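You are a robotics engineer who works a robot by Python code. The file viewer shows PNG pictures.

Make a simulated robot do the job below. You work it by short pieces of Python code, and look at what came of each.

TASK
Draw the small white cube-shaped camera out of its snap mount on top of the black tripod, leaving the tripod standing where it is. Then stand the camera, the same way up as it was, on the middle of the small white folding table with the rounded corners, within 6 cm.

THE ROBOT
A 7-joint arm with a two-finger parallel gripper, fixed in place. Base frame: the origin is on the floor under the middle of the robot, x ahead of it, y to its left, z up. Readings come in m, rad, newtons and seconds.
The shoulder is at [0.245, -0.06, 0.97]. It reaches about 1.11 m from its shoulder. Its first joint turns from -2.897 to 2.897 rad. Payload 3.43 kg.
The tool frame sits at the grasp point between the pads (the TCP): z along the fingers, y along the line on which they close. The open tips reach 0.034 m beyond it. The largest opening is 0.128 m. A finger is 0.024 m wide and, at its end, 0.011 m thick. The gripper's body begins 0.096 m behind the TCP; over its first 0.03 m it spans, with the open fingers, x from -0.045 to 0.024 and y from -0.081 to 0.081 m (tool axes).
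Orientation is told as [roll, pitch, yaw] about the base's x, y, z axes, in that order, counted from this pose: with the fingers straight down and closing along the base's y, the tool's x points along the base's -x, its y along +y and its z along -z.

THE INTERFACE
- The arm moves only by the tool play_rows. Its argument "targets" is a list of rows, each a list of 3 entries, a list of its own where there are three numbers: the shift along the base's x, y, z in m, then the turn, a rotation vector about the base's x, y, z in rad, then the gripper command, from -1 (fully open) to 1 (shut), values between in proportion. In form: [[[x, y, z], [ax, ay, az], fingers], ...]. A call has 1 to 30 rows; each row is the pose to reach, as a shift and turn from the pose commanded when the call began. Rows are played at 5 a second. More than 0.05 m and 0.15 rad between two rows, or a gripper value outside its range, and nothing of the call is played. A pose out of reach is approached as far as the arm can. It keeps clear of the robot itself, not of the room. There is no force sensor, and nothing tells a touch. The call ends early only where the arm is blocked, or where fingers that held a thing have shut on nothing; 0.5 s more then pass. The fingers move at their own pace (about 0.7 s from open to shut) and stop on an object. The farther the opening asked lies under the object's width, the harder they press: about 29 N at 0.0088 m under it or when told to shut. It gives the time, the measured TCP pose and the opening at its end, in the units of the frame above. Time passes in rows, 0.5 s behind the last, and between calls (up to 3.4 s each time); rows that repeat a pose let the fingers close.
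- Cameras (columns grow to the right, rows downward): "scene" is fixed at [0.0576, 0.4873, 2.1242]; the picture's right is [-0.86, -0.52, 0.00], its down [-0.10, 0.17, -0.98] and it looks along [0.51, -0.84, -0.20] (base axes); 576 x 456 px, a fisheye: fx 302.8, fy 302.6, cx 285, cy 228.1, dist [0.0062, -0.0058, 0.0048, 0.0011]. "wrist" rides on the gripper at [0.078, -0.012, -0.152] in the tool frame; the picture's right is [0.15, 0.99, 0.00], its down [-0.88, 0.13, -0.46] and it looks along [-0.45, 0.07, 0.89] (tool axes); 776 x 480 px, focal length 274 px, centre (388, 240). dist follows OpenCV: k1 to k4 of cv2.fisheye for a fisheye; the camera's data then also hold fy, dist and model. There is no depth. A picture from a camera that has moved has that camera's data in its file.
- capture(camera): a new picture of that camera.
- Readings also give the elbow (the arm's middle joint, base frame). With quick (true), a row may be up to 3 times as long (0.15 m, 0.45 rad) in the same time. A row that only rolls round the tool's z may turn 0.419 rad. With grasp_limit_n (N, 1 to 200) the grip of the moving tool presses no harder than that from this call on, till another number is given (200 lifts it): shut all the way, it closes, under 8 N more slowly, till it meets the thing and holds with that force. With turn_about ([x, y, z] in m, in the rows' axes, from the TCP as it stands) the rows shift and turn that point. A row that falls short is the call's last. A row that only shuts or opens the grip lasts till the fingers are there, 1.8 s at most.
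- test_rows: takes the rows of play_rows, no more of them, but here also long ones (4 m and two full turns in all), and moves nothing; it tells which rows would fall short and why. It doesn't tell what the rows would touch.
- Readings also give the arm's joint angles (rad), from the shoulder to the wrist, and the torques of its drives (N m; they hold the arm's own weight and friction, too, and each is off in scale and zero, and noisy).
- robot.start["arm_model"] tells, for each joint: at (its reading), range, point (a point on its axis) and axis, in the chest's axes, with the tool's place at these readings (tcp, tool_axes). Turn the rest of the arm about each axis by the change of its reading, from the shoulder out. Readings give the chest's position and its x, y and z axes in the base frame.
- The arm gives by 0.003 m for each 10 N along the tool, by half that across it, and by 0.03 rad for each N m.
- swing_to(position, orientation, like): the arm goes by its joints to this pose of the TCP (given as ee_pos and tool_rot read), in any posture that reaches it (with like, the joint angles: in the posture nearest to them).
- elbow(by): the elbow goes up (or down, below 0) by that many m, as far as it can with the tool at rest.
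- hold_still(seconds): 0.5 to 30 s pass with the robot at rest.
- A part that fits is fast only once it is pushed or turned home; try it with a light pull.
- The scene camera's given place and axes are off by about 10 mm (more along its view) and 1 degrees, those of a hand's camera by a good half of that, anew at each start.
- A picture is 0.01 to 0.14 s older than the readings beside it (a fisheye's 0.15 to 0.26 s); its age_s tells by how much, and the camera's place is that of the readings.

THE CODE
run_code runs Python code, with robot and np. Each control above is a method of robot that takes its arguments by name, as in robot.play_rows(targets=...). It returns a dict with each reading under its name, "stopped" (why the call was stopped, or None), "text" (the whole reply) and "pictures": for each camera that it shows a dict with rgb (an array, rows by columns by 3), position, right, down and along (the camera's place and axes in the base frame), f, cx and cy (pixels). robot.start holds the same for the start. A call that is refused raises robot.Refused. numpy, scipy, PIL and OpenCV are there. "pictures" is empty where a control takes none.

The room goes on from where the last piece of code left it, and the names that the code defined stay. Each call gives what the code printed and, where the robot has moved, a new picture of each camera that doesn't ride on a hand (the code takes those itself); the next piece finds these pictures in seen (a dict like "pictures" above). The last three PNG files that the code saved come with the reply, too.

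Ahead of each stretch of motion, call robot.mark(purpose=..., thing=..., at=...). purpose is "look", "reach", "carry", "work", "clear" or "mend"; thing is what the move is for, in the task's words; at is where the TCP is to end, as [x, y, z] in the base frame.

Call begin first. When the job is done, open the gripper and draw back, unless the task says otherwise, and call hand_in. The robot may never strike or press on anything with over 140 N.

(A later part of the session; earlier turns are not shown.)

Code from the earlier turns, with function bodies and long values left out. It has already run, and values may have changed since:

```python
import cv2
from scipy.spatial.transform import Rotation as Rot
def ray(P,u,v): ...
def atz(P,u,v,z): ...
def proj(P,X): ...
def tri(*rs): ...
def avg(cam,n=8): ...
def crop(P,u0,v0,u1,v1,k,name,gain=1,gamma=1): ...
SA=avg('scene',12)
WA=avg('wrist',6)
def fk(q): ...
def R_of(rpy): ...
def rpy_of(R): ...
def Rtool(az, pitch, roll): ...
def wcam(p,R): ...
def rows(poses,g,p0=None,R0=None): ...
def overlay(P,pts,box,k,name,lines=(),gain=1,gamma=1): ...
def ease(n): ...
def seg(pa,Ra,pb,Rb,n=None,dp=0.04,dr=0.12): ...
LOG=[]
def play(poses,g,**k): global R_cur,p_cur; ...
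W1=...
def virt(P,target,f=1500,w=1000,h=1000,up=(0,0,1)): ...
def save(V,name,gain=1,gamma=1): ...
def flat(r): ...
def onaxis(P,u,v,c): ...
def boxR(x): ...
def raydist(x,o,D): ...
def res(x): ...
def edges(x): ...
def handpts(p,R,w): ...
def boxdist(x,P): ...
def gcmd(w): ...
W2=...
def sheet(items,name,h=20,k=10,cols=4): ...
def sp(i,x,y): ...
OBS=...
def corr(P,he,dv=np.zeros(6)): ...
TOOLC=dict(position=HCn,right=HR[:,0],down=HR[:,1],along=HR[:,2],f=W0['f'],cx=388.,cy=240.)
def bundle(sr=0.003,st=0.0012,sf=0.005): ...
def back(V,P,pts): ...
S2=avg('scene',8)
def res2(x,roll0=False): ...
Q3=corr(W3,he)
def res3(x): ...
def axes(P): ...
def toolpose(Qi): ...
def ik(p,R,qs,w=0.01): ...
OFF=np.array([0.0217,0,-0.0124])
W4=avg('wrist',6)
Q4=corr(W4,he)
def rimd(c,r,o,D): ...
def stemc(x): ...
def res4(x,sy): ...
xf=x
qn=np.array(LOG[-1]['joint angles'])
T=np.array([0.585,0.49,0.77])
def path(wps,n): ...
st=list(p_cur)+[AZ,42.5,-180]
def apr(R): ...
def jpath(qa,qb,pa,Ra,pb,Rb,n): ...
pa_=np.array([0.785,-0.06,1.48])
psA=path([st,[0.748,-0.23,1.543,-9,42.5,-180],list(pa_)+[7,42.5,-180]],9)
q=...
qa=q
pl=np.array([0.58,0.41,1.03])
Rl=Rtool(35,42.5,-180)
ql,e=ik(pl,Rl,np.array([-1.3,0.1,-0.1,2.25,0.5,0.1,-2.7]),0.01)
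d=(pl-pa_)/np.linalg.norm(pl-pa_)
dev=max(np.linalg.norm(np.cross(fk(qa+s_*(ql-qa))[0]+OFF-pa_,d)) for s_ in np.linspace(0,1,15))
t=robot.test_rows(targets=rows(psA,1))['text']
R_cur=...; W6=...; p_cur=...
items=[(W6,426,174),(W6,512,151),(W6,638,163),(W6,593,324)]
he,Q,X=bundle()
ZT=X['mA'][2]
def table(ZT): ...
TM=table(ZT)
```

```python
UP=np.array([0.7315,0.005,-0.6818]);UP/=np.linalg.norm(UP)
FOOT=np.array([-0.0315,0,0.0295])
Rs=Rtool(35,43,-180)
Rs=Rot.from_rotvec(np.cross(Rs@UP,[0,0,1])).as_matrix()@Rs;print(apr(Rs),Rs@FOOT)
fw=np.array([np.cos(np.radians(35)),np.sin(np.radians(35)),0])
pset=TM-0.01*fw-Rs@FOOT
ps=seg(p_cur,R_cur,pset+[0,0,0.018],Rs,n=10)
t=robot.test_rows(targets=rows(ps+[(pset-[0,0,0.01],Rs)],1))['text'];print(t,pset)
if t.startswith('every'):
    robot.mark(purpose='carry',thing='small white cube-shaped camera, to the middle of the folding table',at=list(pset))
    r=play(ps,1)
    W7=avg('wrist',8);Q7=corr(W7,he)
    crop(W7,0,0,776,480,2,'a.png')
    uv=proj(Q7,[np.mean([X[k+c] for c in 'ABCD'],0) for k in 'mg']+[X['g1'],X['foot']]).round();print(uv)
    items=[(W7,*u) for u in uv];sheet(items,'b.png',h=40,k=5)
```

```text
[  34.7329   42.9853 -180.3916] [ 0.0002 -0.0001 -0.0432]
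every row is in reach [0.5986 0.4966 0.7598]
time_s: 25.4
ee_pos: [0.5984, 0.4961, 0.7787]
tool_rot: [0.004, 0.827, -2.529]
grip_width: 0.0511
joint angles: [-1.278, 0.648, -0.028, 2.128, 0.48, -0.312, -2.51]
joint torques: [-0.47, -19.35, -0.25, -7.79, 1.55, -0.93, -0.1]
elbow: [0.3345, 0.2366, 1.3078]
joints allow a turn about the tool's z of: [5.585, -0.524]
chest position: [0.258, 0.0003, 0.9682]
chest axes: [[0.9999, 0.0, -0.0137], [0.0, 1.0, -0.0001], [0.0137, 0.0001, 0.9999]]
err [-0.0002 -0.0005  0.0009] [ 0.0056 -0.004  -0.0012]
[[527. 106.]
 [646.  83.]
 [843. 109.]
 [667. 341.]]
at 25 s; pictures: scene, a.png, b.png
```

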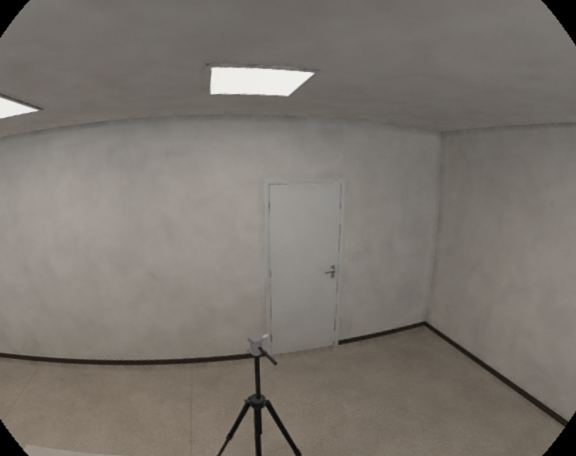

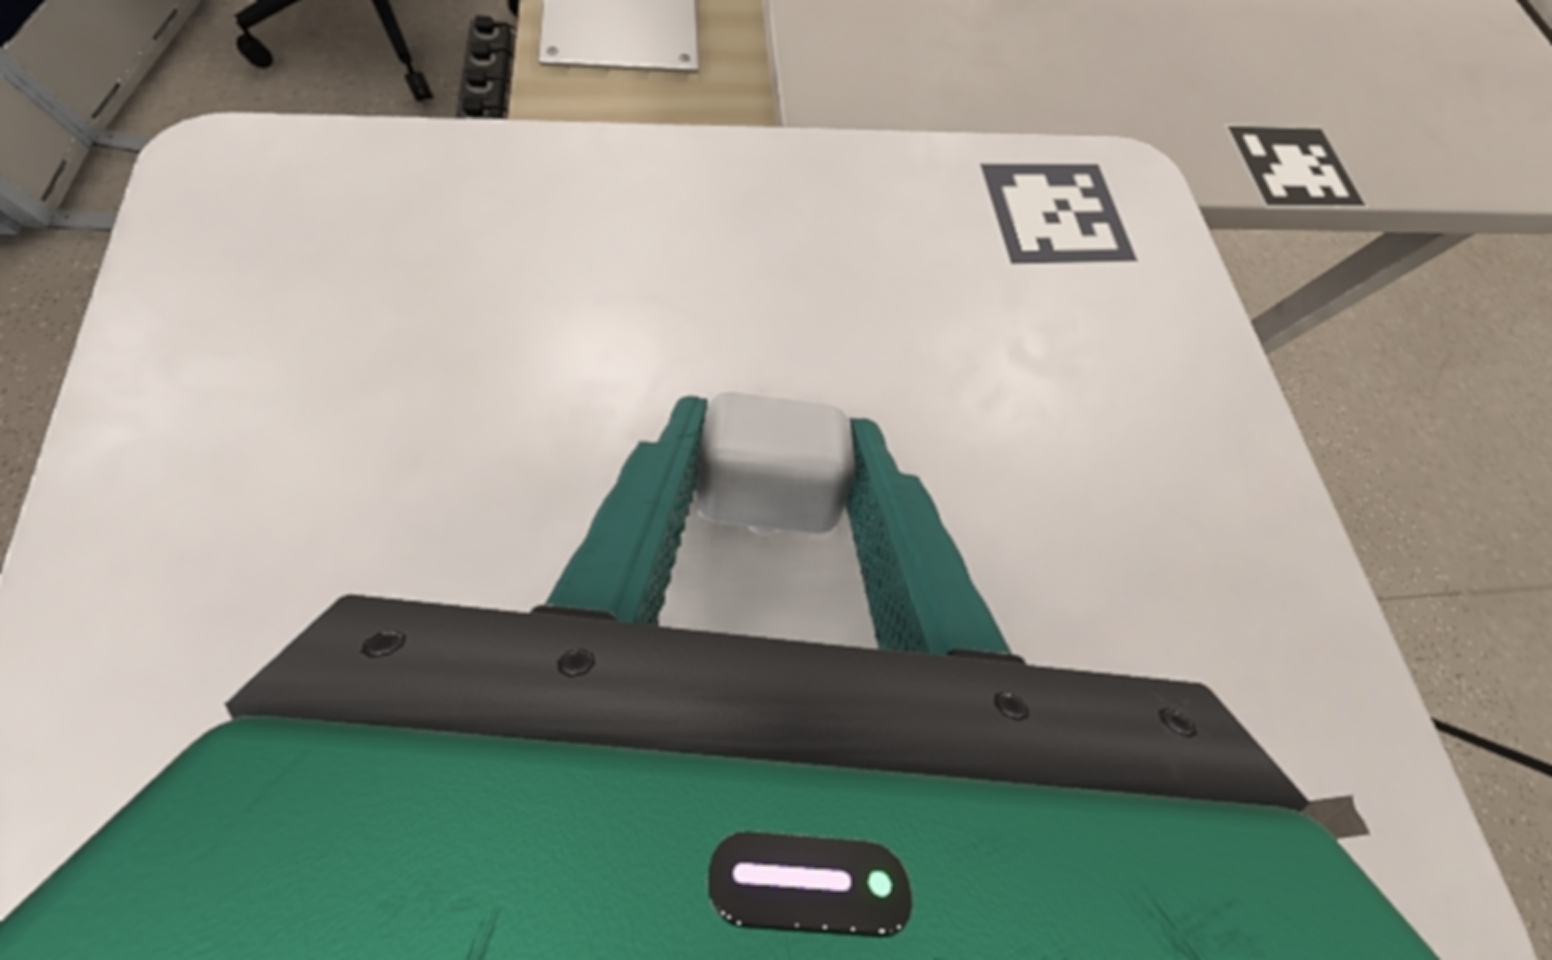

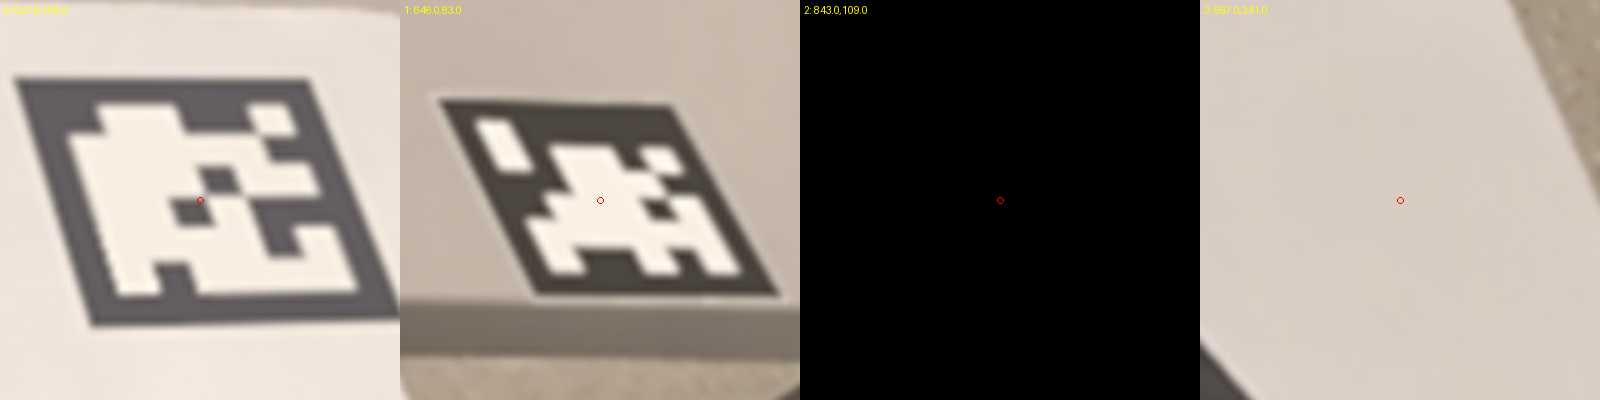

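```python
def sp5(i,x,y): 
    P,u,v=items[i];return (u+(x-(i%4)*400-200)/5,v+(y-(i//4)*400-200)/5)
VIEWS=[WA,W1,W2,W6,W7]
for n,(i,x_,y_) in dict(mC=(0,12,77),mD=(0,309,79),mA=(0,408,319),mB=(0,91,328),gC=(1,436,99),gD=(1,672,104),gA=(1,783,297),gB=(1,535,295)).items(): OBS[n][4]=sp5(i,x_,y_)
OBS['mT1']={0:(440+453/4-.375,575/4-.375),4:(1371/2-.25,832/2-.25)}
OBS['mT2']={0:(440+463/4-.375,591/4-.375),4:(1353/2-.25,795/2-.25)}
he,Q,X=bundle()
TC=corr(TOOLC,he)
ZT=np.mean([X[k][2] for k in X if k[0]=='m'])
TM=table(ZT);print(TM)
from scipy.ndimage import map_coordinates
def edgepts(P,a,b,n=25):
    a=np.array(a)/2;b=np.array(b)/2;d=(b-a)/np.linalg.norm(b-a);nn=np.array([-d[1],d[0]]);g=P['rgb'].mean(2);out=[]
    for t in np.linspace(0,1,n):
        c=a+t*(b-a);ss=np.linspace(-4,4,161);pts=c+ss[:,None]*nn
        v=np.abs(np.gradient(map_coordinates(g,pts.T[::-1],order=3)));w=np.clip(v-0.5*v.max(),0,None)
        out.append(c+nn*(w@ss)/w.sum())
    return out
EL={3:(edgepts(W6,(365,350),(336,590)),edgepts(W6,(942,350),(1008,635))),4:(edgepts(W7,(108,240),(8,555)),edgepts(W7,(1215,240),(1425,700)))}
a=np.array([-0.718,0.696,0]);b=np.cross(a,[0,0,1])
for z in (ZT-0.003,ZT,ZT+0.003):
    o=[]
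    for i in EL:
        v=[]
        for E in EL[i]:
            Pp=np.array([atz(Q[i],*u,z) for u in E])-TM;v.append(np.polyfit(Pp@b,Pp@a,1))
        o.append((v[0]-v[1]).round(4).tolist())
    print(z,o)
# stem foot in the hand camera's frame, from the earlier fit
fc=axes(Q4).T@(stemc(xf)-Q4['position'])
foot=Q[4]['position']+axes(Q[4])@fc;print('foot',foot,'gap',foot[2]-ZT)
fc3=axes(Q3).T@(stemc(xf)-Q3['position']);print(Q[4]['position']+axes(Q[4])@fc3)
print('up',axes(corr(W7,he))@(axes(corr(W4,he)).T@[0,0,1]))
```

```text
cost 9.937639013305535 82 he [-0.0052 -0.0044  0.0081  0.0014  0.0002 -0.0028  0.0002] [0.0017 0.0018 0.0022 0.0006 0.0005 0.0015 0.0026]
[[-0.001   0.0014 -0.0011 -0.0001  0.     -0.0002]
 [ 0.001   0.0023  0.0005  0.0003 -0.     -0.0007]
 [-0.0004 -0.0008  0.0002 -0.     -0.0002 -0.0002]
 [ 0.0003 -0.0023  0.0008  0.0007 -0.      0.0004]
 [ 0.0002 -0.0002  0.0007 -0.0002 -0.      0.0003]]
mA [0.856  0.4394 0.7189] [0.0016 0.0012 0.0019]
mB [0.801  0.4909 0.7185] [0.0016 0.0012 0.002 ]
mC [0.8499 0.5433 0.7182] [0.0017 0.0014 0.002 ]
mD [0.9047 0.4915 0.7185] [0.0018 0.0013 0.002 ]
gA [1.0695 0.3339 0.6886] [0.002  0.0014 0.0021]
gB [1.0134 0.389  0.6879] [0.0019 0.0013 0.0021]
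gC [1.064  0.442  0.6879] [0.0021 0.0015 0.0021]
gD [1.1201 0.3868 0.6887] [0.0021 0.0015 0.0022]
g1 [1.2701 0.1275 0.6889] [0.0024 0.0016 0.0022]
g2 [1.7646 0.6209 0.6884] [0.0043 0.0034 0.0023]
foot [ 1.2423 -0.3726  0.0143] [0.0034 0.0024 0.0042]
mT1 [0.6675 0.236  0.7189] [0.0012 0.0012 0.0019]
mT2 [0.6756 0.2462 0.7186] [0.0012 0.0012 0.0019]
far [1.0071 1.0085 1.0071]
left [0.1962 0.1921 0.1878]
right [-0.3648 -0.366  -0.3658]
near [0.5564 0.5581 0.5572]
[0.6067 0.5016 0.7186]
0.7155991932387523 [[0.0305, 0.5576], [0.0219, 0.5599]]
0.7185991932387523 [[0.0305, 0.5541], [0.0219, 0.5525]]
0.7215991932387523 [[0.0305, 0.5507], [0.0219, 0.5452]]
foot [0.6005 0.4962 0.7363] gap 0.017684870081333015
[0.5997 0.4973 0.7379]
up [-0.0026 -0.0037  0.9999]
at 25 s; pictures: none, as the robot has not moved
```

```python
pd_=p_cur-[0,0,0.020]
robot.mark(purpose='carry',thing='small white cube-shaped camera, onto the middle of the folding table',at=list(pd_))
r=play([(p_cur-[0,0,d],Rs) for d in (0.005,0.010,0.014,0.017,0.0187,0.020)],1)
W8=avg('wrist',8);Q8=corr(W8,he)
crop(W8,250,130,530,340,5,'a.png',1.1)
crop(W7,250,130,530,340,5,'b.png',1.1)
for r in LOG[-3:]: print(np.array(r['ee_pos'])-fk(np.array(r['joint angles']))[0])
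q=np.array(LOG[-1]['joint angles']);print('dz/dq',np.array([(fk(q+1e-4*np.eye(7)[i])[0]-fk(q)[0])[2]/1e-4 for i in range(7)]))
```

```text
time_s: 26.7
ee_pos: [0.5993, 0.4973, 0.7618]
tool_rot: [0.004, 0.827, -2.529]
grip_width: 0.0511
joint angles: [-1.293, 0.688, -0.047, 2.128, 0.478, -0.344, -2.484]
joint torques: [-1.04, -14.65, 0.53, -4.76, -0.45, 0.44, -0.05]
elbow: [0.3338, 0.2474, 1.2971]
joints allow a turn about the tool's z of: [5.585, -0.524]
chest position: [0.2577, 0.0007, 0.9661]
chest axes: [[0.9999, 0.0, -0.0134], [0.0, 1.0, 0.0002], [0.0134, -0.0002, 0.9999]]
err [0.0007 0.0007 0.004 ] [ 0.0056 -0.004  -0.0012]
[ 0.0134  0.0004 -0.011 ]
[ 0.0107 -0.0008 -0.0103]
[ 0.0114  0.0016 -0.0085]
dz/dq [ 0.     -0.6281 -0.1126 -0.3129  0.149  -0.1456  0.    ]
at 27 s; pictures: scene, a.png, b.png
```

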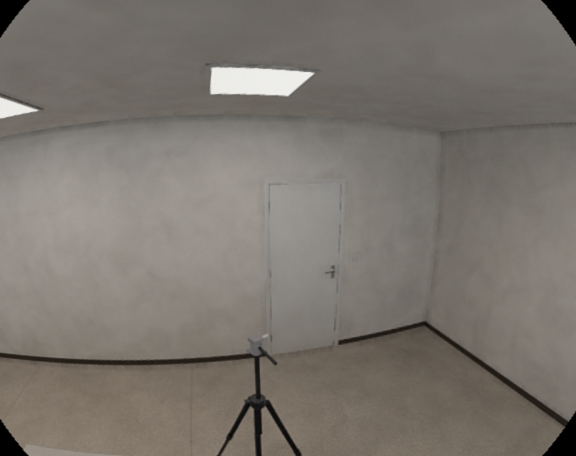

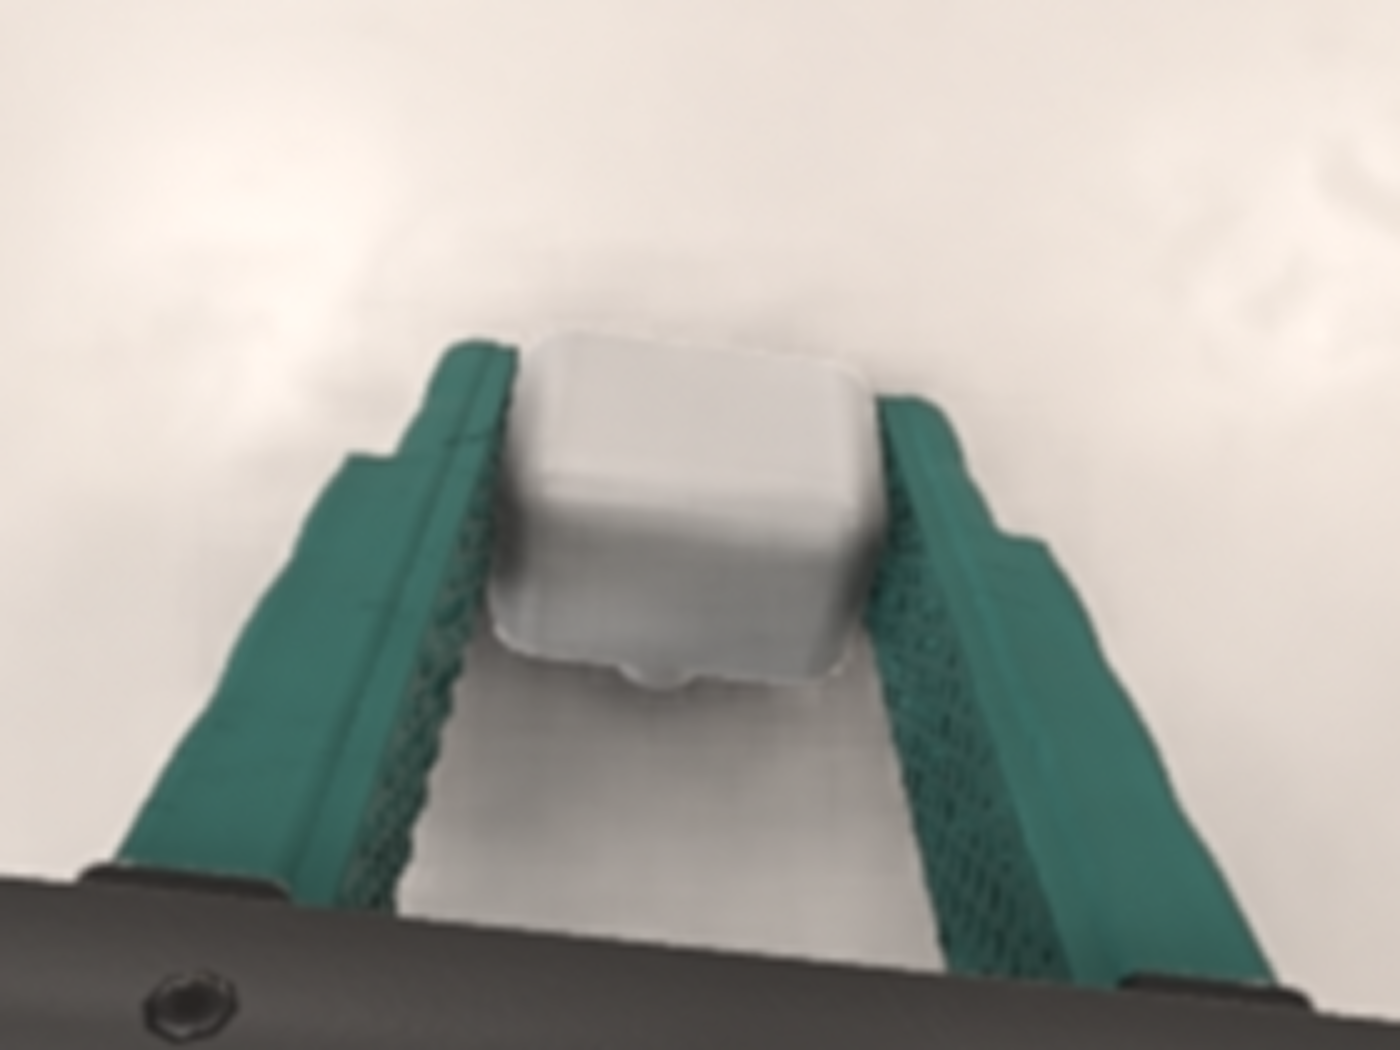

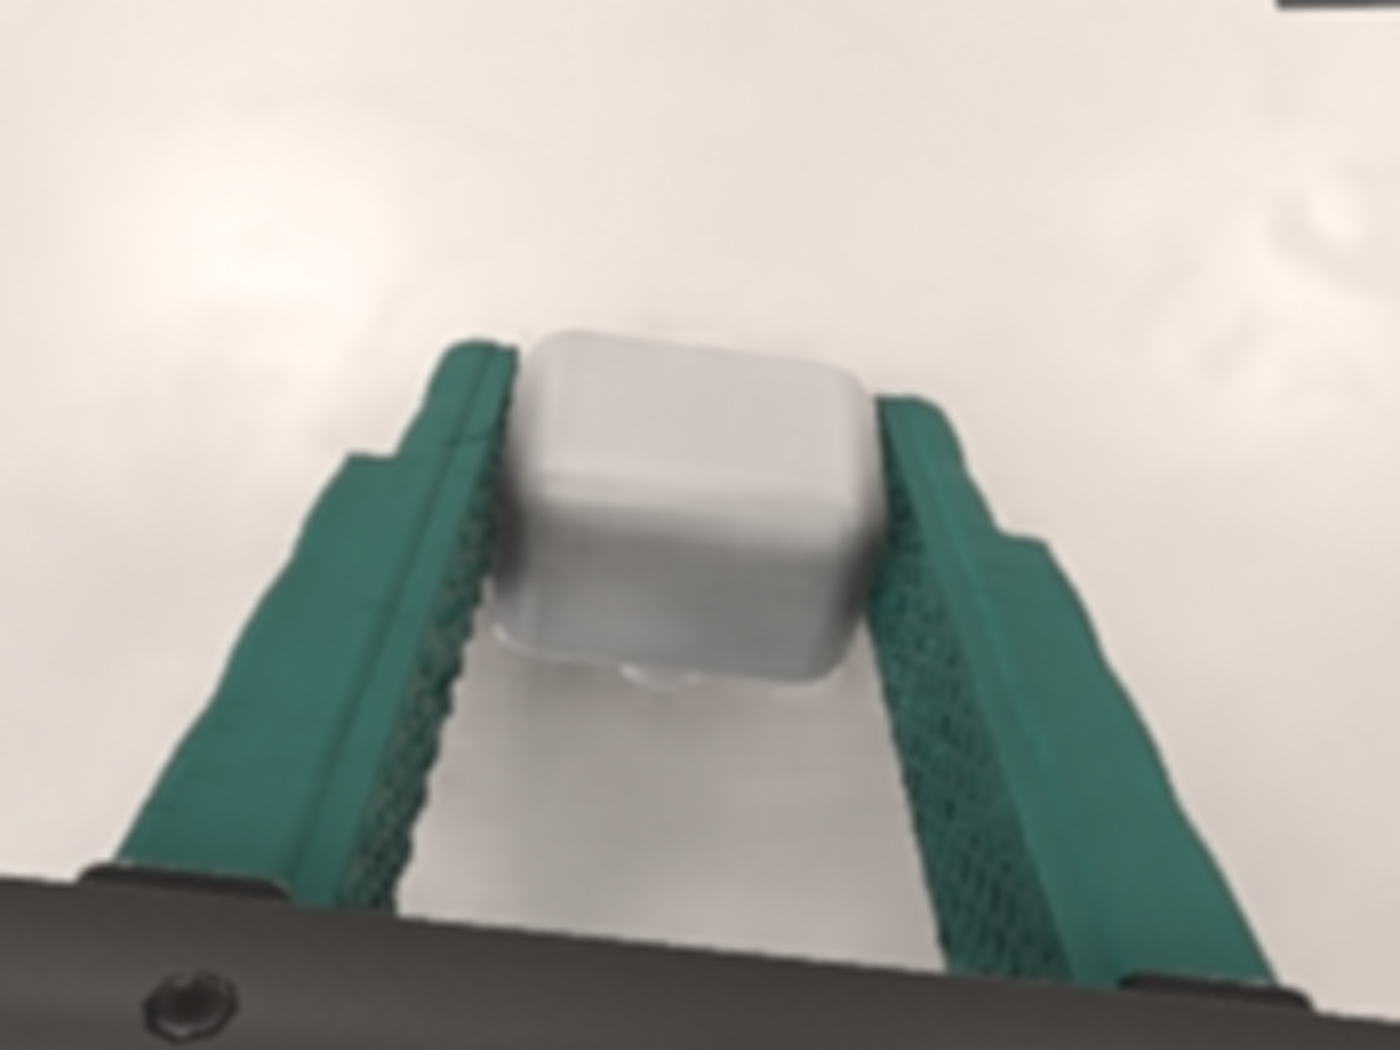

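```python
pr=p_cur+[0,0,0.0027]
robot.mark(purpose='clear',thing='small white cube-shaped camera',at=list(pr))
r=play([(p_cur+[0,0,0.002],Rs),(pr,Rs),(pr,Rs),(pr,Rs)],[gcmd(0.042),gcmd(0.047),gcmd(0.055),gcmd(0.068)])
W9=avg('wrist',8);Q9=corr(W9,he)
crop(W9,250,130,530,340,5,'a.png',1.1)
```

```text
time_s: 28.0
ee_pos: [0.5977, 0.4972, 0.7609]
tool_rot: [0.003, 0.818, -2.529]
grip_width: 0.0684
joint angles: [-1.29, 0.684, -0.045, 2.122, 0.471, -0.332, -2.492]
joint torques: [-0.59, -19.51, -0.41, -7.19, 1.57, -0.9, -0.06]
elbow: [0.3347, 0.247, 1.2993]
joints allow a turn about the tool's z of: [5.585, -0.524]
chest position: [0.2579, 0.0009, 0.9661]
chest axes: [[0.9999, 0.0, -0.0137], [0.0, 1.0, 0.0], [0.0137, 0.0, 0.9999]]
err [-0.0009  0.0006  0.0004] [ 0.001   0.0038 -0.0005]
at 28 s; pictures: scene, a.png
```

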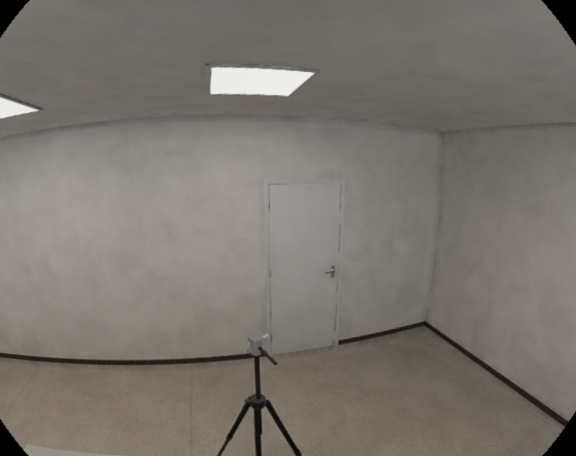

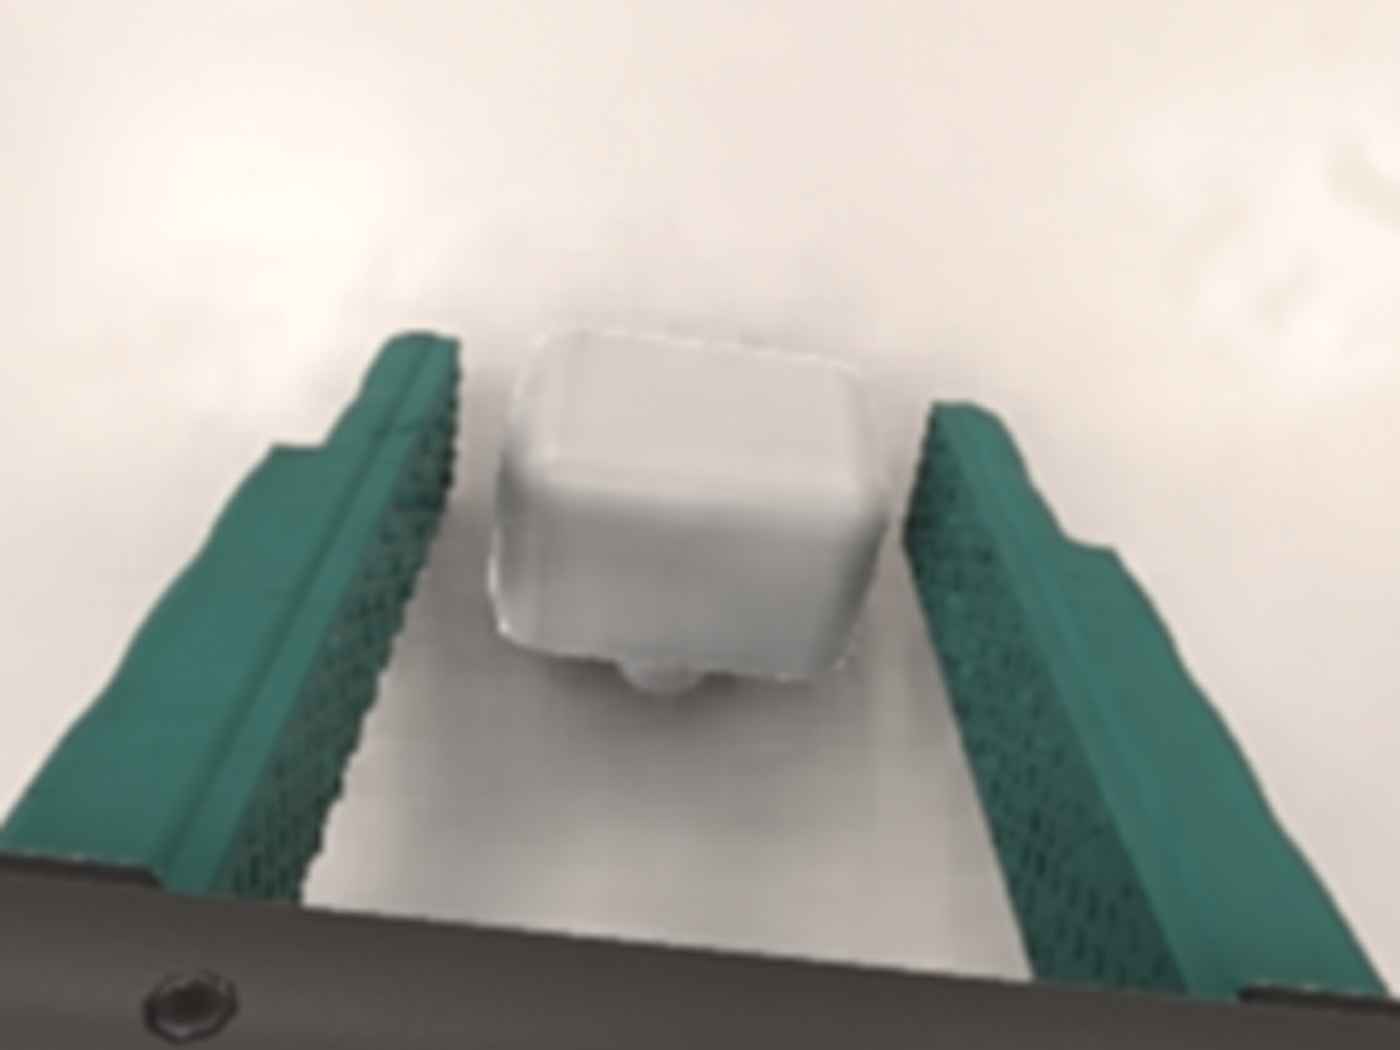

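```python
pe=p_cur-0.12*Rs[:,2]+[0,0,0.08]
ps=seg(p_cur,R_cur,pe,Rs,n=7);gs=[gcmd(min(0.128,0.068+0.015*(i+1))) for i in range(7)]
t=robot.test_rows(targets=rows(ps,gs))['text'];print(t)
if t.startswith('every'):
    robot.mark(purpose='clear',thing='small white cube-shaped camera',at=list(pe))
    r=play(ps,gs)
    W10=avg('wrist',8);Q10=corr(W10,he)
    crop(W10,0,0,776,480,2,'a.png')
    xe=xf[:10].copy();xe[3]=35;xe[:3]=np.array([0.6005,0.4965,ZT])+0.0122*fw+[0,0,0.0262]
    V=virt(Q10,xe[:3],3000,800,800);overlay(V,[TM],(0,0,800,800),1,'b.png',edges(xe),1.1,1.5)
    SE=avg('scene',8)
    save(dict(rgb=cv2.resize(np.hstack([P['rgb'][320:456,205:305] for P in (SA,S2,SE)]),None,fx=5,fy=5,interpolation=cv2.INTER_CUBIC)),'c.png',1.3)
    print(xe[:3]-TM)
```

```text
every row is in reach
time_s: 30.3
ee_pos: [0.5276, 0.447, 0.9218]
tool_rot: [0.006, 0.818, -2.525]
grip_width: 0.1279
joint angles: [-1.381, 0.272, 0.021, 2.271, 0.56, -0.047, -2.525]
joint torques: [-0.5, -12.8, 0.12, -10.55, 1.54, -0.99, -0.06]
elbow: [0.2772, 0.0982, 1.3986]
joints allow a turn about the tool's z of: [5.411, -0.349]
chest position: [0.2579, 0.0009, 0.9661]
chest axes: [[0.9999, 0.0, -0.0137], [0.0, 1.0, 0.0], [0.0137, 0.0, 0.9999]]
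err [ 0.0011  0.0004 -0.0005] [-0.0007  0.0026  0.0013]
[0.0038 0.0019 0.0262]
at 30 s; pictures: scene, a.png, b.png, c.png
```

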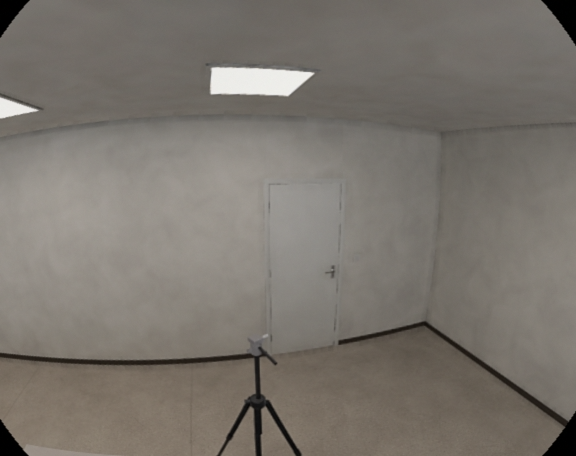

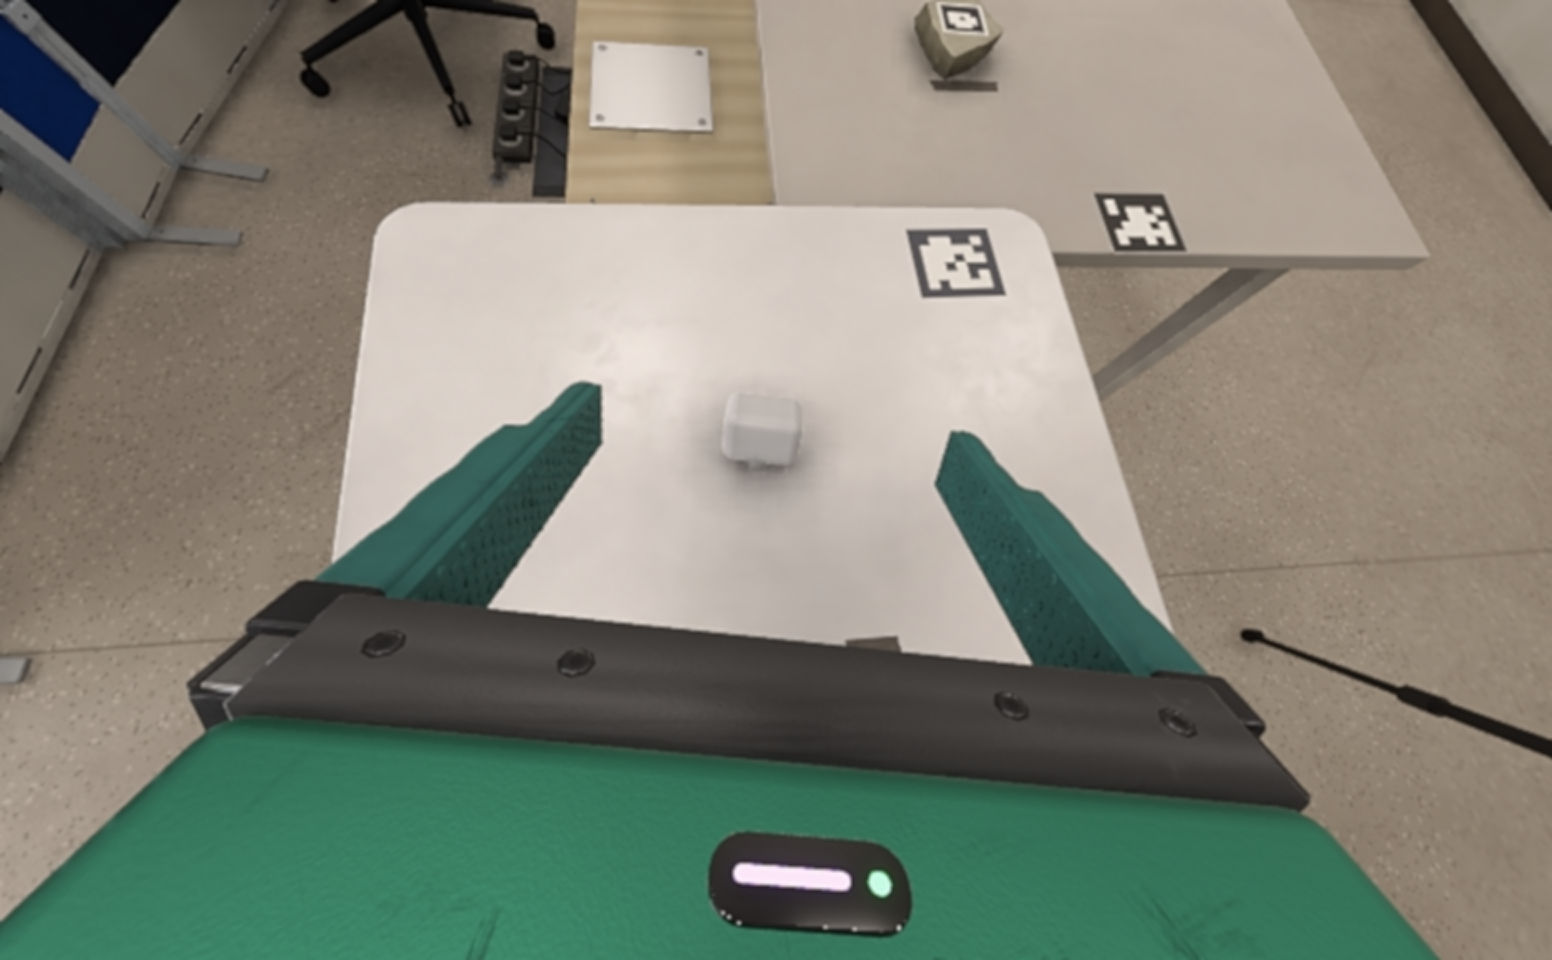

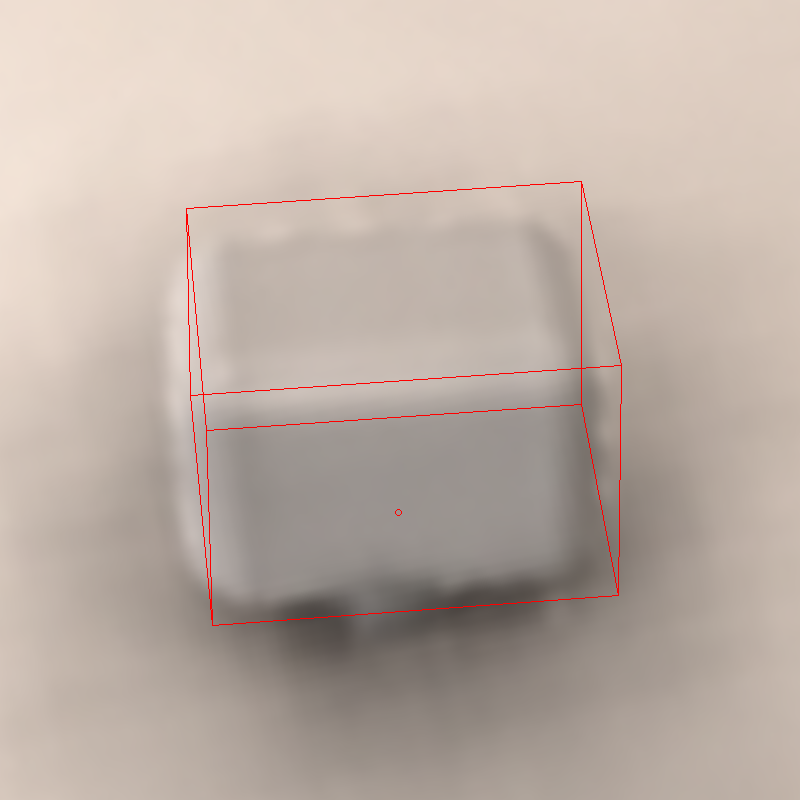

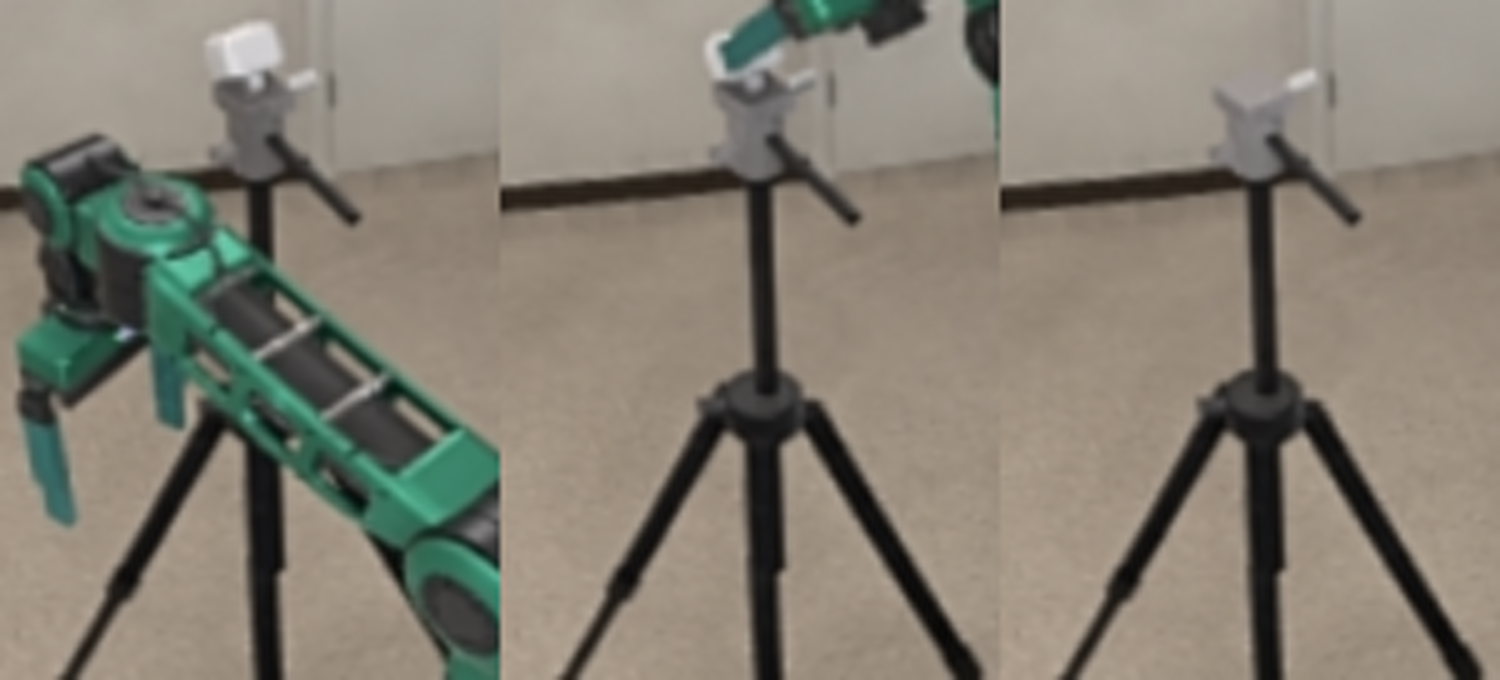

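Request:
hand_in()

```text
Handed in.
```

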